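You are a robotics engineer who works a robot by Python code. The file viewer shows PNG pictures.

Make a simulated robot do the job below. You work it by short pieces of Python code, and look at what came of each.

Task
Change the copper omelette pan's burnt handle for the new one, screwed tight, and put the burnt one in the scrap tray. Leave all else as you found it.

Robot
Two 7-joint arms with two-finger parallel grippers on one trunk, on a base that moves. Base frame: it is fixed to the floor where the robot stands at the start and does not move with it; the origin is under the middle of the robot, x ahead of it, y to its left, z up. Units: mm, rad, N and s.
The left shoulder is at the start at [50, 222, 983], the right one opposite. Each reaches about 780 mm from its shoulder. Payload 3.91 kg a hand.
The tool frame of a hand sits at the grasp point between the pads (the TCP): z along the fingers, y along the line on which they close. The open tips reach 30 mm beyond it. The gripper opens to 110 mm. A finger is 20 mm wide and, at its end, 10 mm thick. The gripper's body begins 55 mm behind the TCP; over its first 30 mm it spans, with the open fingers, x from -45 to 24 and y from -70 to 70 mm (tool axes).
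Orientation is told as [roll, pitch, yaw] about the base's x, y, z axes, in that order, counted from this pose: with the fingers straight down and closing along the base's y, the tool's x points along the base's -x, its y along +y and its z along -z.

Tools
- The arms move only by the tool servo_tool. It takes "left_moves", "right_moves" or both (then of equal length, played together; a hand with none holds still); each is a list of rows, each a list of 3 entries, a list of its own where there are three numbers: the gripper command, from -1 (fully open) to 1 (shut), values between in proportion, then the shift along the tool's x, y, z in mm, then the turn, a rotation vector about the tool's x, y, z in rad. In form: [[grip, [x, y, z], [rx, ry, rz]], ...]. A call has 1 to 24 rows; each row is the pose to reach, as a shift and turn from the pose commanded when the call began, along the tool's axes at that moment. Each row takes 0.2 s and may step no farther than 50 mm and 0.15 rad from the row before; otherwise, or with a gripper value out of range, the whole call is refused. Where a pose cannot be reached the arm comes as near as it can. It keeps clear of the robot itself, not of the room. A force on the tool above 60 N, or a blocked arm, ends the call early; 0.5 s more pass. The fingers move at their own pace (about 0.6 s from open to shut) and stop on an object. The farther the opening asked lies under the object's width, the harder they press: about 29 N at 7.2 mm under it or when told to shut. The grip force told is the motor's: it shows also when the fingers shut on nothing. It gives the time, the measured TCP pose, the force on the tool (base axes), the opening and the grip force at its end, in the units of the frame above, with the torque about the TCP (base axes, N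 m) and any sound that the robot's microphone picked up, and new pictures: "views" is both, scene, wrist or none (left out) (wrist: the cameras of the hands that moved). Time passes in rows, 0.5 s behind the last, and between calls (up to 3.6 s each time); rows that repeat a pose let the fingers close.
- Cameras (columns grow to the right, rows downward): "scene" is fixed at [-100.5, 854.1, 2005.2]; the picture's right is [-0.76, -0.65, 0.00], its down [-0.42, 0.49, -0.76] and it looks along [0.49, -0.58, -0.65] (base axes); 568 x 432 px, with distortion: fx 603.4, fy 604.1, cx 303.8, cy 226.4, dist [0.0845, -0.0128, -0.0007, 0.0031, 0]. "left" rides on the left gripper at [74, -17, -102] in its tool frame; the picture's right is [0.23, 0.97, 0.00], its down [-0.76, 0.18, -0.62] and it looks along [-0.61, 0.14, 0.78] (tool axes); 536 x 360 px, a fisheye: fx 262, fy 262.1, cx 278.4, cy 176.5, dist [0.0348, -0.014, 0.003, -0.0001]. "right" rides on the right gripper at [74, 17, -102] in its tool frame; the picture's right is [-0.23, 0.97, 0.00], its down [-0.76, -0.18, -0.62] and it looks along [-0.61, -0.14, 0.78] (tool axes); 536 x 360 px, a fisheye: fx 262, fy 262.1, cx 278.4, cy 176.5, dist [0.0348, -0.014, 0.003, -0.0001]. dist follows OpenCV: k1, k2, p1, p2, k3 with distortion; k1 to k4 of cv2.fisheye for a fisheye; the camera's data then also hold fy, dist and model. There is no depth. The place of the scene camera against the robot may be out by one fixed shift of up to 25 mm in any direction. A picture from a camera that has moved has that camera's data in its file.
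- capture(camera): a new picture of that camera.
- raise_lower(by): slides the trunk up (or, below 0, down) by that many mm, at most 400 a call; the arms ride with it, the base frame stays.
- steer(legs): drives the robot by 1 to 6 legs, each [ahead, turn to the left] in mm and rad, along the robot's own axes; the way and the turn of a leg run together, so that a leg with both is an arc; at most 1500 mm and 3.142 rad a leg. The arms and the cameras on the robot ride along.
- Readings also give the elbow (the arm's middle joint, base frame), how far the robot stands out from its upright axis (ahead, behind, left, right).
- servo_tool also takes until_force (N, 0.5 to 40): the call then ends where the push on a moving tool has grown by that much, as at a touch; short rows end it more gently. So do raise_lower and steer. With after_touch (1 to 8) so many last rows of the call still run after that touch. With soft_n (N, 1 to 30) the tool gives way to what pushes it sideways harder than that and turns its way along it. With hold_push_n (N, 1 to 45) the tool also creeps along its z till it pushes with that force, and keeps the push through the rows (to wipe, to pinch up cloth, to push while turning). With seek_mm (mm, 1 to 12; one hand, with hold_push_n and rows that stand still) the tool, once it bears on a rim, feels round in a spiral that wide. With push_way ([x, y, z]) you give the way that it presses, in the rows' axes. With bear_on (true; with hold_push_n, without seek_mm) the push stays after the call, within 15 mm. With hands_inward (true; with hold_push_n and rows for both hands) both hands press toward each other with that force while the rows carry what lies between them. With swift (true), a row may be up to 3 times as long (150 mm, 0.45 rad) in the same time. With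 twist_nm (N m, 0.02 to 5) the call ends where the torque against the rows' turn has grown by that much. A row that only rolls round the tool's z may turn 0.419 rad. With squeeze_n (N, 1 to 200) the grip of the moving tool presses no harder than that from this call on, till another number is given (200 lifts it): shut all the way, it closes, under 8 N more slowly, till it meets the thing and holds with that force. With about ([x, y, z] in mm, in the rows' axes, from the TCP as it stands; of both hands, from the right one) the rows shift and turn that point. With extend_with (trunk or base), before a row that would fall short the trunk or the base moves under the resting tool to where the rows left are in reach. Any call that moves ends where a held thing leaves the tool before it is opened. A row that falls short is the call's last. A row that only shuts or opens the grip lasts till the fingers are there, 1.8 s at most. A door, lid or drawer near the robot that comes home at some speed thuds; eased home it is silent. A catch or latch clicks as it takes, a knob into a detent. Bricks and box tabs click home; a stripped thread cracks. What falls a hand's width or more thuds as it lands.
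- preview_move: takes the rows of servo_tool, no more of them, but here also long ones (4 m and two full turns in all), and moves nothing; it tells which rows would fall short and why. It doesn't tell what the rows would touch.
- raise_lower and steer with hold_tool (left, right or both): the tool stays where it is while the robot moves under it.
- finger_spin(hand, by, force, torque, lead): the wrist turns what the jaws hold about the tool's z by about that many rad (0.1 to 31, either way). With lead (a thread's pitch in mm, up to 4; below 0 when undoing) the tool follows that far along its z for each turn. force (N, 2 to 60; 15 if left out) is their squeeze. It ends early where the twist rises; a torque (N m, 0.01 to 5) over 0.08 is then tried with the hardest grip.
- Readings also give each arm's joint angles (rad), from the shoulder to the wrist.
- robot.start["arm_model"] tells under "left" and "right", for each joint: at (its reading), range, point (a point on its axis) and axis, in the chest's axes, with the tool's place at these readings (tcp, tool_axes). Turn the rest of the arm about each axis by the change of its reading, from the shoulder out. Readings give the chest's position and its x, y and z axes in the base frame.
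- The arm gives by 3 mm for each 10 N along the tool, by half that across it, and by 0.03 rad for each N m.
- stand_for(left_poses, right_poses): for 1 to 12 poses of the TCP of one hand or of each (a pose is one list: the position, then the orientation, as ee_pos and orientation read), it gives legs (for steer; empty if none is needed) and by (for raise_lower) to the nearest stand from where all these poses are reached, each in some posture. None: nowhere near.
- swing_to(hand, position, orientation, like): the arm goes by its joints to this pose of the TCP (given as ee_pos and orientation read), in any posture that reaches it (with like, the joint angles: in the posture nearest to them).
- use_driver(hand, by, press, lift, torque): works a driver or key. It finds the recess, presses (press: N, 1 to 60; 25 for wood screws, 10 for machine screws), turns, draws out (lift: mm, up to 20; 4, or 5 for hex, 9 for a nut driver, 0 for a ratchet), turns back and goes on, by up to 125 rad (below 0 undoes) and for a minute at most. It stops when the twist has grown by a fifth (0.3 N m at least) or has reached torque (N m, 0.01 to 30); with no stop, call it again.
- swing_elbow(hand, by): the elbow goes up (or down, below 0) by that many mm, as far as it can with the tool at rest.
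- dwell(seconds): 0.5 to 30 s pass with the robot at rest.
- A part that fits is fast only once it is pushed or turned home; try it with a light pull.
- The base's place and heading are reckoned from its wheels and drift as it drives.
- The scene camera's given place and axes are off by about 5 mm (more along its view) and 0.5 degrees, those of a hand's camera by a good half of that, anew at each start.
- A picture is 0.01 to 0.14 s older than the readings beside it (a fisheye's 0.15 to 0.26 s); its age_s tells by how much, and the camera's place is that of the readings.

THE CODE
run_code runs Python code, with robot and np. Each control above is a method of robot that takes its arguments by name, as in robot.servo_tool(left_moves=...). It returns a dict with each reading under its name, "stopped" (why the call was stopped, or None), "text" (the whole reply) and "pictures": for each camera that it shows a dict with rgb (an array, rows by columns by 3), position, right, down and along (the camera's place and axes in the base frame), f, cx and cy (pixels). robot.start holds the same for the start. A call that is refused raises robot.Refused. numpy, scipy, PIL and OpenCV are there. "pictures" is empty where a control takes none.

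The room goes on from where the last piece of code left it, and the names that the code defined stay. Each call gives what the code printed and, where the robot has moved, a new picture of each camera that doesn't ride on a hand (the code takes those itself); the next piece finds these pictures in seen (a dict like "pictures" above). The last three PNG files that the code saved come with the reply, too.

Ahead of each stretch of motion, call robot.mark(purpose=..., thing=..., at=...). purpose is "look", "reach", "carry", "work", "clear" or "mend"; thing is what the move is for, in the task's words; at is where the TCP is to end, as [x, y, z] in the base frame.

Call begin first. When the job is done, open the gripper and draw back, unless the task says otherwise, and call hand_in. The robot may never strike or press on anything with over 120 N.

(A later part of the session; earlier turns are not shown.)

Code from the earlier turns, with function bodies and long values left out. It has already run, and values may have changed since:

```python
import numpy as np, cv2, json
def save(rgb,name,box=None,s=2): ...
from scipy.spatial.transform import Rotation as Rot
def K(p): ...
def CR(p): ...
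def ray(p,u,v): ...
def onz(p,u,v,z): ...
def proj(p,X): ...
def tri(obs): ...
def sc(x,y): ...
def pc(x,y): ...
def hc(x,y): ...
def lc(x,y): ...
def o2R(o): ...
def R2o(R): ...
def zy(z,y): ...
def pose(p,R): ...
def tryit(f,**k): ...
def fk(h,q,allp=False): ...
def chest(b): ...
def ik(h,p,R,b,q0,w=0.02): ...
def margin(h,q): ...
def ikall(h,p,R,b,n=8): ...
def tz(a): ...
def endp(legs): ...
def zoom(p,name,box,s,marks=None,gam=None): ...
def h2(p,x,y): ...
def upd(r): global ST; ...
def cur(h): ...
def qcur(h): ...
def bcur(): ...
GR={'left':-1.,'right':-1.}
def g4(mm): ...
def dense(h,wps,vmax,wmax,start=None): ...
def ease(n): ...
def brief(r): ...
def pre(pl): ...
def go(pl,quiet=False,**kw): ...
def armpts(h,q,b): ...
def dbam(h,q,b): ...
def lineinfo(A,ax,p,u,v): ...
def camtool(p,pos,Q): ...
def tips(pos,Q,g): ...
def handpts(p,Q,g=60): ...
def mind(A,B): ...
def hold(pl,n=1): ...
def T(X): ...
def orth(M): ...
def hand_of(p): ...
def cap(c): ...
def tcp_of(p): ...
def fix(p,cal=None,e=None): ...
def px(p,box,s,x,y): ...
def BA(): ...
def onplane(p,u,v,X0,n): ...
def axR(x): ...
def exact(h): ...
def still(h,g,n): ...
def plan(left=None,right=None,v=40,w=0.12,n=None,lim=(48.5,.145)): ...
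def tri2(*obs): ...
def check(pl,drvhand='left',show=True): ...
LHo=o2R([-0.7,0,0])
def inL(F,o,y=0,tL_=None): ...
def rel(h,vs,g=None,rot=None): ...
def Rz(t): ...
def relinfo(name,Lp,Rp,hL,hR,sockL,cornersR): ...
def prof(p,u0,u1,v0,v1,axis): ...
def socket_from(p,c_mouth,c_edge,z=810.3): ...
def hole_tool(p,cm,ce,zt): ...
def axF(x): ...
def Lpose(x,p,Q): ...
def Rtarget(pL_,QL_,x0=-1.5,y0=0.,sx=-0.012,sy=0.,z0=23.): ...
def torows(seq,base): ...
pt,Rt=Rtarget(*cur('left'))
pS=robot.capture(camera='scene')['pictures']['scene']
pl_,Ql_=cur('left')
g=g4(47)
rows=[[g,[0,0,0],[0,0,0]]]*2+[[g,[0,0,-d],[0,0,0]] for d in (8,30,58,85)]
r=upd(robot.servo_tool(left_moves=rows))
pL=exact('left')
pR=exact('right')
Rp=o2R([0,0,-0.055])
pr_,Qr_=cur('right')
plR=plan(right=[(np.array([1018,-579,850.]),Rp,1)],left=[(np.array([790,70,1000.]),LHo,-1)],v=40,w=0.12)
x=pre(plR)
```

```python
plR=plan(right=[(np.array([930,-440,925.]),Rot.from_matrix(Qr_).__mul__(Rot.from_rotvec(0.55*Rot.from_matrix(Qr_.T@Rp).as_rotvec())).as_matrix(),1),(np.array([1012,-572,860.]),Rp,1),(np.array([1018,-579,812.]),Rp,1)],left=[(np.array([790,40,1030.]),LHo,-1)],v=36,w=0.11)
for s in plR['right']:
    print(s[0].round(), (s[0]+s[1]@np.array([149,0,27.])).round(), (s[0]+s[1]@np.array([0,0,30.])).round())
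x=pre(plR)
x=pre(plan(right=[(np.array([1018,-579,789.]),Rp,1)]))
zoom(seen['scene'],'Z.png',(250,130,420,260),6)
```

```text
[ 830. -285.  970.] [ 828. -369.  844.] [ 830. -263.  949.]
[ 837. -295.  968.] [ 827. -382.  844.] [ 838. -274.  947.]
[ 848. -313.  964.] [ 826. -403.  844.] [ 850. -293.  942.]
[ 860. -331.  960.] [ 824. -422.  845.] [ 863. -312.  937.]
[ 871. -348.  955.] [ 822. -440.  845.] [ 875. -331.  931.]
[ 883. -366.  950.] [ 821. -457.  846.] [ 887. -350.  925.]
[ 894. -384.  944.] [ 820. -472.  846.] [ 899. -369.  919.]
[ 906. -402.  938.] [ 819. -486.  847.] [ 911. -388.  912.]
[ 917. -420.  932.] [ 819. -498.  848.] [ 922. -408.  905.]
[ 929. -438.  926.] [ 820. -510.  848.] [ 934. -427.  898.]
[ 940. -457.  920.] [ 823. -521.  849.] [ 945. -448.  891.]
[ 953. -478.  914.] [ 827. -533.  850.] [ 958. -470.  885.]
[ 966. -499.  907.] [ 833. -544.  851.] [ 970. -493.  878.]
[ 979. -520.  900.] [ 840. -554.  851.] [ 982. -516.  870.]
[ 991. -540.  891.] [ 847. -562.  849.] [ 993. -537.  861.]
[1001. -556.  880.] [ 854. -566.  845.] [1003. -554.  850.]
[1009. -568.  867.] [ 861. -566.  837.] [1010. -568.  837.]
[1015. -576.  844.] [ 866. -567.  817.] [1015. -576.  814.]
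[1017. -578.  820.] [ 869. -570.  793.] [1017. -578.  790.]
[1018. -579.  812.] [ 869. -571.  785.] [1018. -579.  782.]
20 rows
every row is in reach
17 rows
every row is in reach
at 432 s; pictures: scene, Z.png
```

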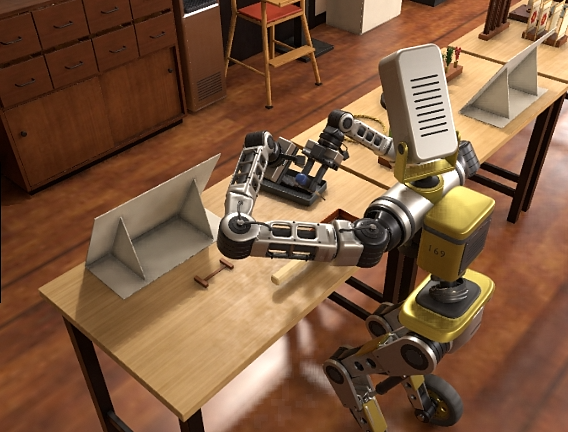

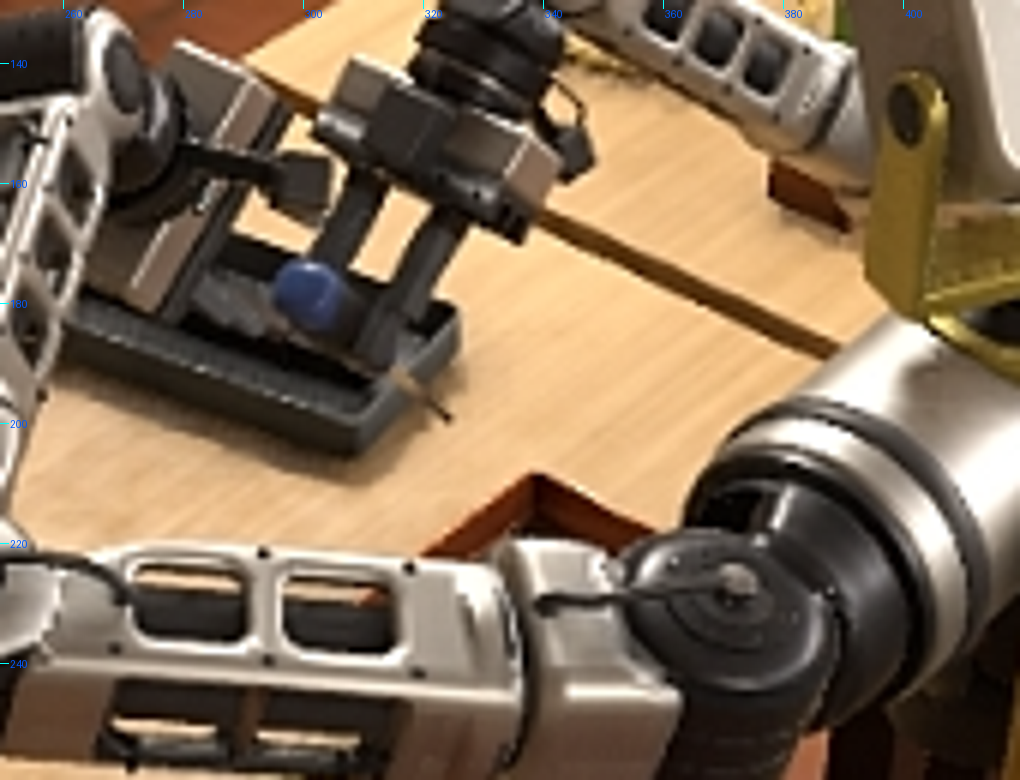

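```python
robot.mark(purpose='carry',thing='screwdriver',at=[1018.,-579.,791.])
r=go(plR)
if not r['stopped']:
    exact('right')
    r=go(plan(right=[(np.array([1018,-579,788.]),Rp,1)],v=5),until_force=2.5)
pR=exact('right'); print(cur('right')[0])
save(pR['rgb'],'R61.png')
```

```text
t: 436.8
left_ee_pos: [787.0, 39.1, 1031.2]
left_orientation: [-0.697, 0.0, -0.001]
left_wrist_force: [0.0, 0.1, 0.1]
left_torque: [0.0, 0.0, 0.02]
left_finger_gap: 110.3
left_gripper_force: 0.0
left_joint angles: [1.684, 1.436, -1.347, 1.794, 2.307, -1.6, 0.475]
left_elbow: [528.7, 239.6, 1084.5]
right_ee_pos: [1019.3, -579.6, 812.5]
right_orientation: [0.002, -0.004, -0.053]
right_wrist_force: [0.3, -0.8, 0.5]
right_torque: [-0.03, -0.02, 0.03]
right_finger_gap: 32.6
right_gripper_force: 28.8
right_joint angles: [1.178, 0.503, -0.887, 0.855, 0.993, -1.681, 0.267]
right_elbow: [733.7, -622.3, 981.2]
left joints allow a turn about the tool's z of: [3.491, -2.443]
right joints allow a turn about the tool's z of: [2.793, -3.316]
chest position: [426.0, -278.7, 1072.5]
STOPPED stopped in row 8 (right hand): the force on the tool changed by as much as was asked; the commanded pose now lies on the row's line, as far along as the tool got
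t: 438.8
left_ee_pos: [787.0, 39.0, 1031.1]
left_orientation: [-0.697, 0.0, -0.001]
left_wrist_force: [-0.2, -0.1, 0.9]
left_torque: [-0.02, -0.03, 0.01]
left_finger_gap: 110.3
left_gripper_force: 0.1
left_joint angles: [1.684, 1.435, -1.347, 1.794, 2.307, -1.6, 0.475]
left_elbow: [528.7, 239.6, 1084.5]
right_ee_pos: [1016.7, -579.2, 792.9]
right_orientation: [0.002, -0.002, -0.053]
right_wrist_force: [-0.4, 0.4, -0.6]
right_torque: [0.05, 0.01, 0.0]
right_finger_gap: 32.6
right_gripper_force: 28.8
right_joint angles: [1.141, 0.501, -0.885, 0.853, 0.986, -1.644, 0.265]
right_elbow: [732.1, -623.1, 971.8]
right joints allow a turn about the tool's z of: [3.142, -3.316]
chest position: [426.0, -278.6, 1072.5]
stopped in row 8 (right hand): the force on the tool changed by as much as was asked; the commanded pose now lies on the row's line, as far along as the tool got
[1016.962 -578.557  794.17 ]
at 439 s; pictures: scene, R61.png
```

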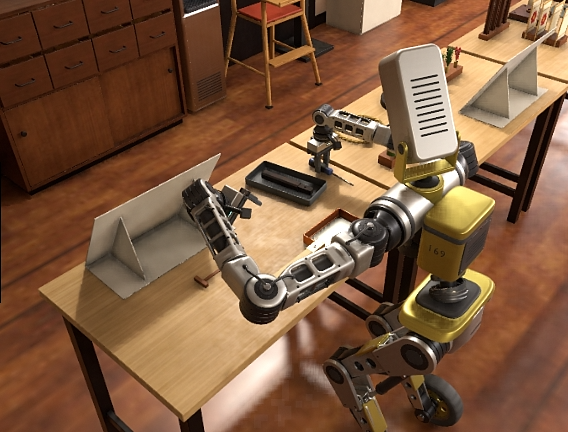

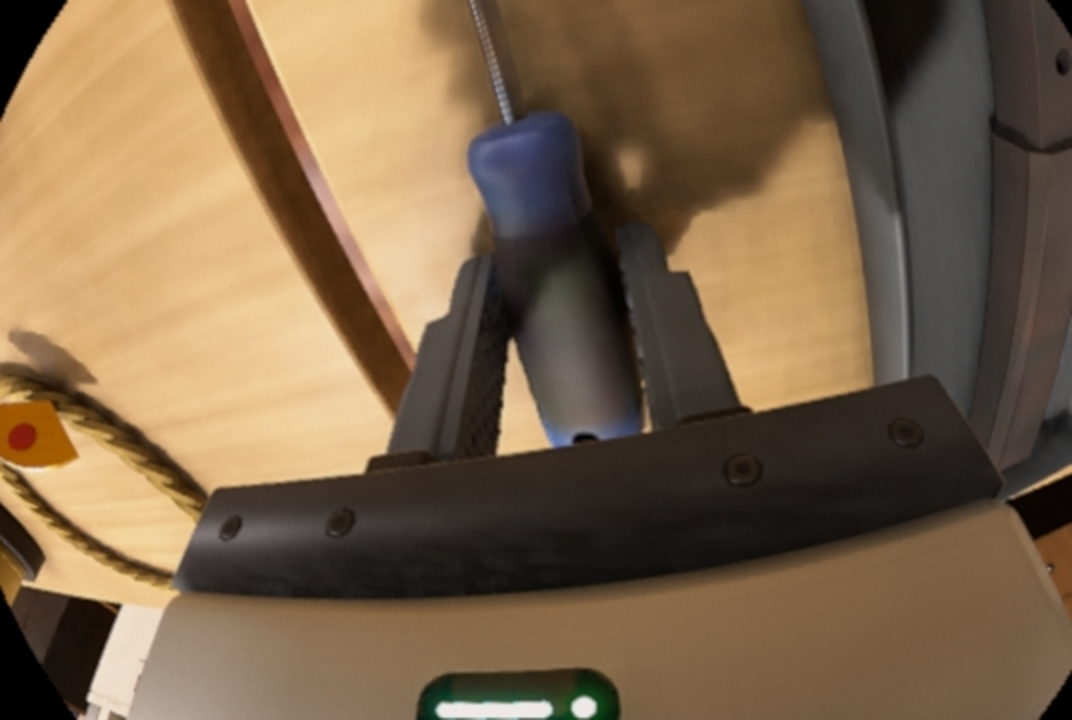

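```python
p0,Q0=cur('right')
robot.mark(purpose='clear',thing='screwdriver',at=[830.,-540.,980.])
r=upd(robot.servo_tool(right_moves=still('right',g4(46),2))); GR['right']=g4(46)
plc=plan(right=[(p0+np.array([0,0,50.]),Q0,g4(46)),(p0+np.array([-35,5,115.]),Q0,g4(80)),(np.array([830,-540,980.]),Q0,-1)],v=32)
pre(plc)
r=go(plc)
pR=exact('right'); pL=exact('left')
save(pR['rgb'],'R62.png'); save(pL['rgb'],'L62.png')
pS=robot.capture(camera='scene')['pictures']['scene']; save(pS['rgb'],'S62.png')
```

```text
12 rows
every row is in reach
t: 442.4
left_ee_pos: [787.1, 38.9, 1031.3]
left_orientation: [-0.697, 0.0, -0.001]
left_wrist_force: [-1.0, -0.6, 0.0]
left_torque: [-0.01, -0.01, 0.01]
left_finger_gap: 110.3
left_gripper_force: 0.0
left_joint angles: [1.662, 1.435, -1.325, 1.796, 2.304, -1.6, 0.476]
left_elbow: [528.7, 239.6, 1084.5]
right_ee_pos: [827.9, -540.0, 979.8]
right_orientation: [-0.006, -0.003, -0.053]
right_wrist_force: [0.1, 0.3, 0.3]
right_torque: [-0.01, 0.03, 0.01]
right_finger_gap: 109.4
right_gripper_force: 0.0
right_joint angles: [1.552, 1.051, -1.215, 1.946, 1.686, -1.892, 0.983]
right_elbow: [647.2, -744.7, 1074.3]
right joints allow a turn about the tool's z of: [1.92, -3.84]
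chest position: [425.6, -278.2, 1073.1]
at 442 s; pictures: scene, R62.png, L62.png, S62.png
```

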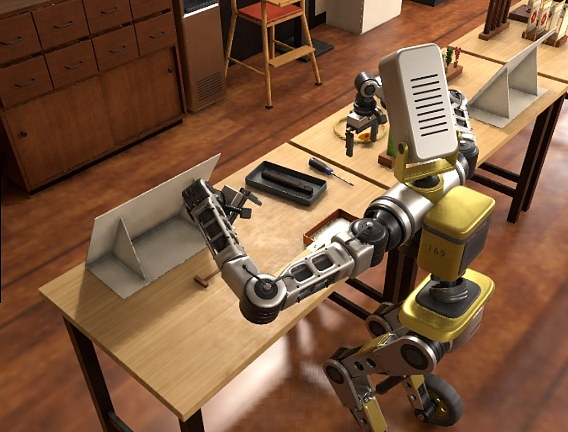

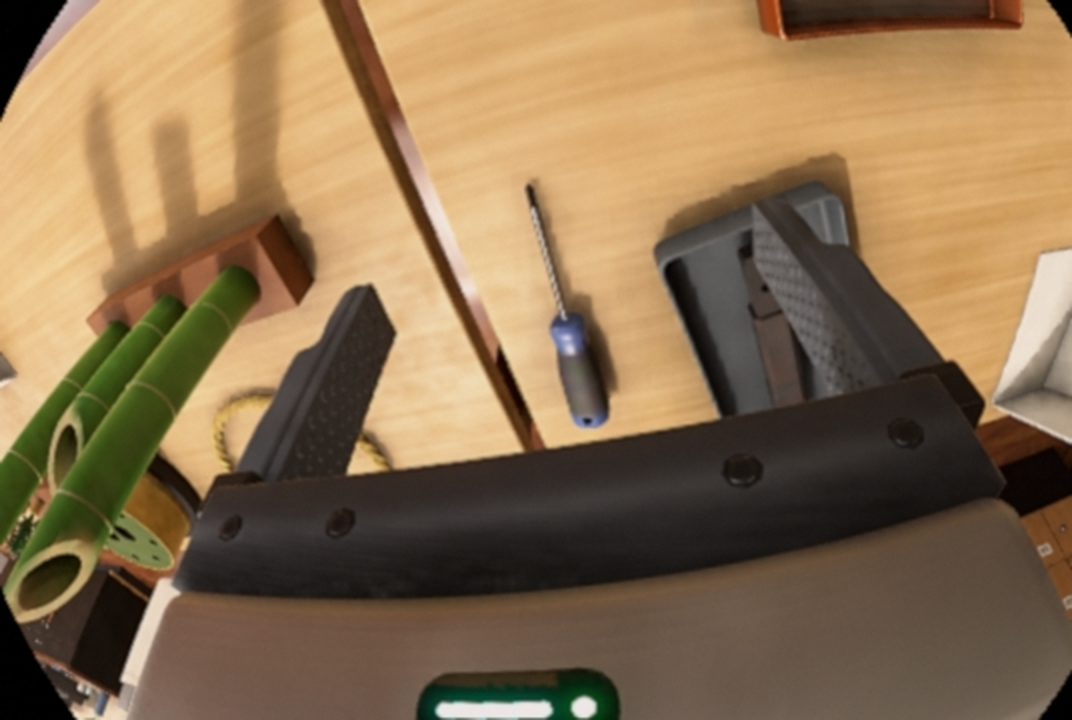

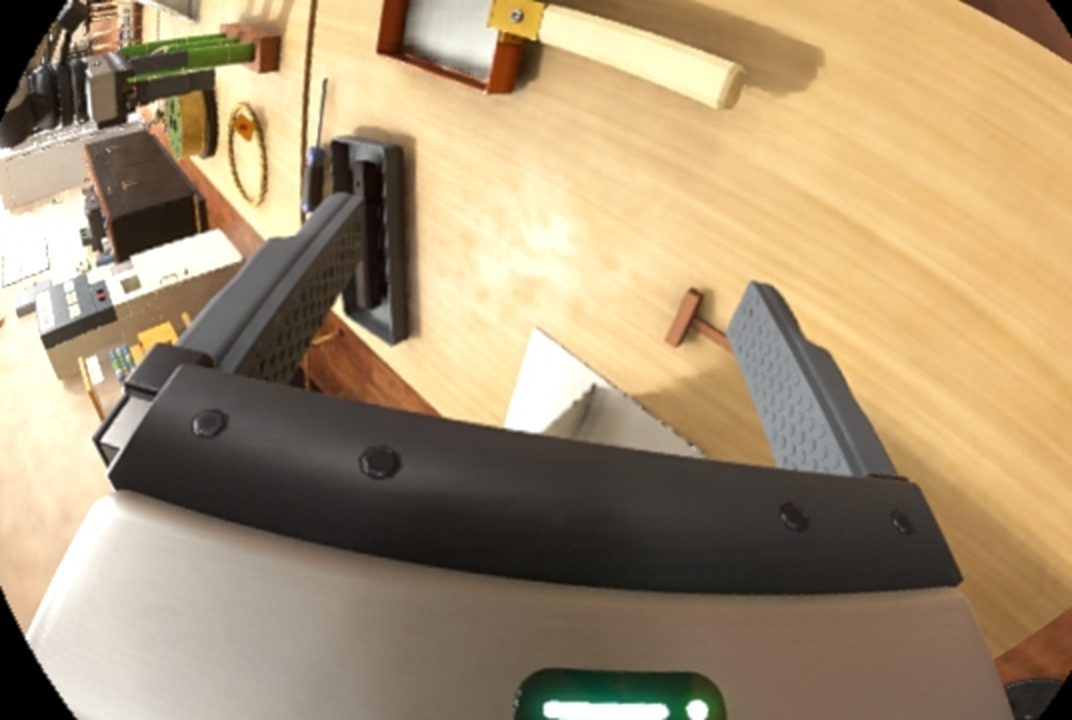

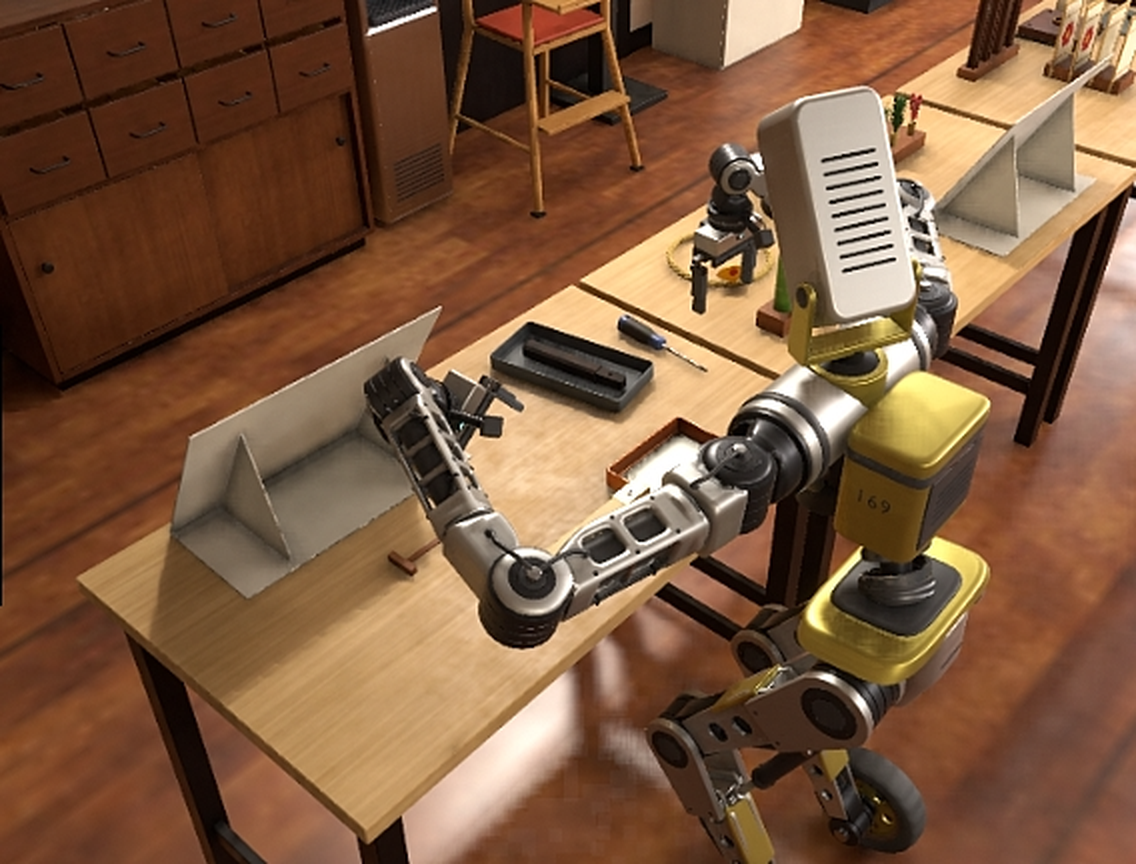

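```python
from PIL import Image
s0=robot.start['pictures']['scene']['rgb']; s1=pS['rgb']
a=Image.fromarray(np.asarray(s0)[60:330,60:520]).resize((1150,675),Image.LANCZOS); b=Image.fromarray(np.asarray(s1)[60:330,60:520]).resize((1150,675),Image.LANCZOS)
im=Image.new('RGB',(1150,1350)); im.paste(a,(0,0)); im.paste(b,(0,675)); im.save('cmp.png')
zoom(pL,'Z.png',(180,0,390,80),5)
```

```text
at 442 s; pictures: cmp.png, Z.png
```

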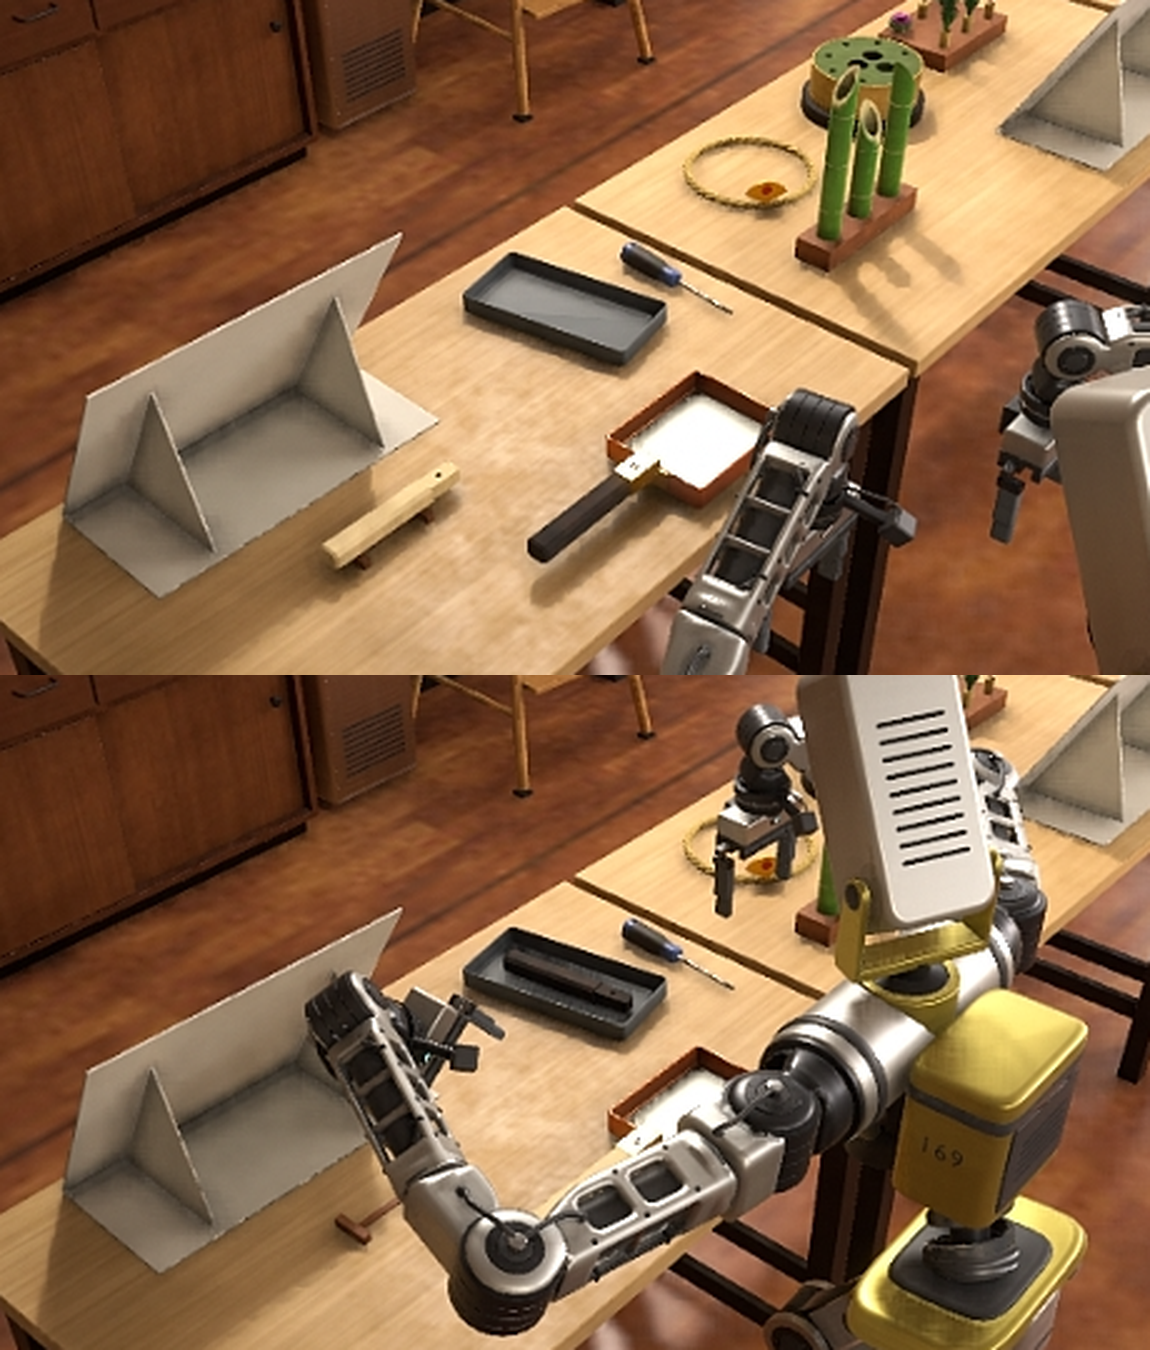

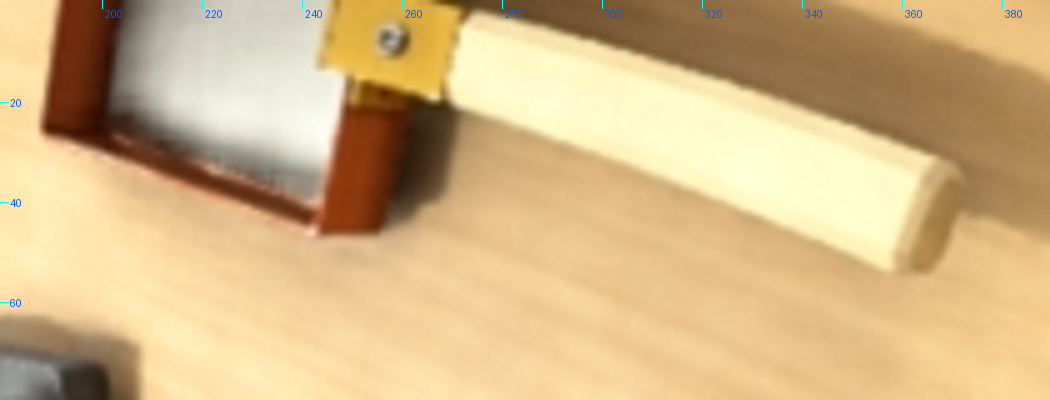

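Request:
hand_in()

```text
Handed in.
```

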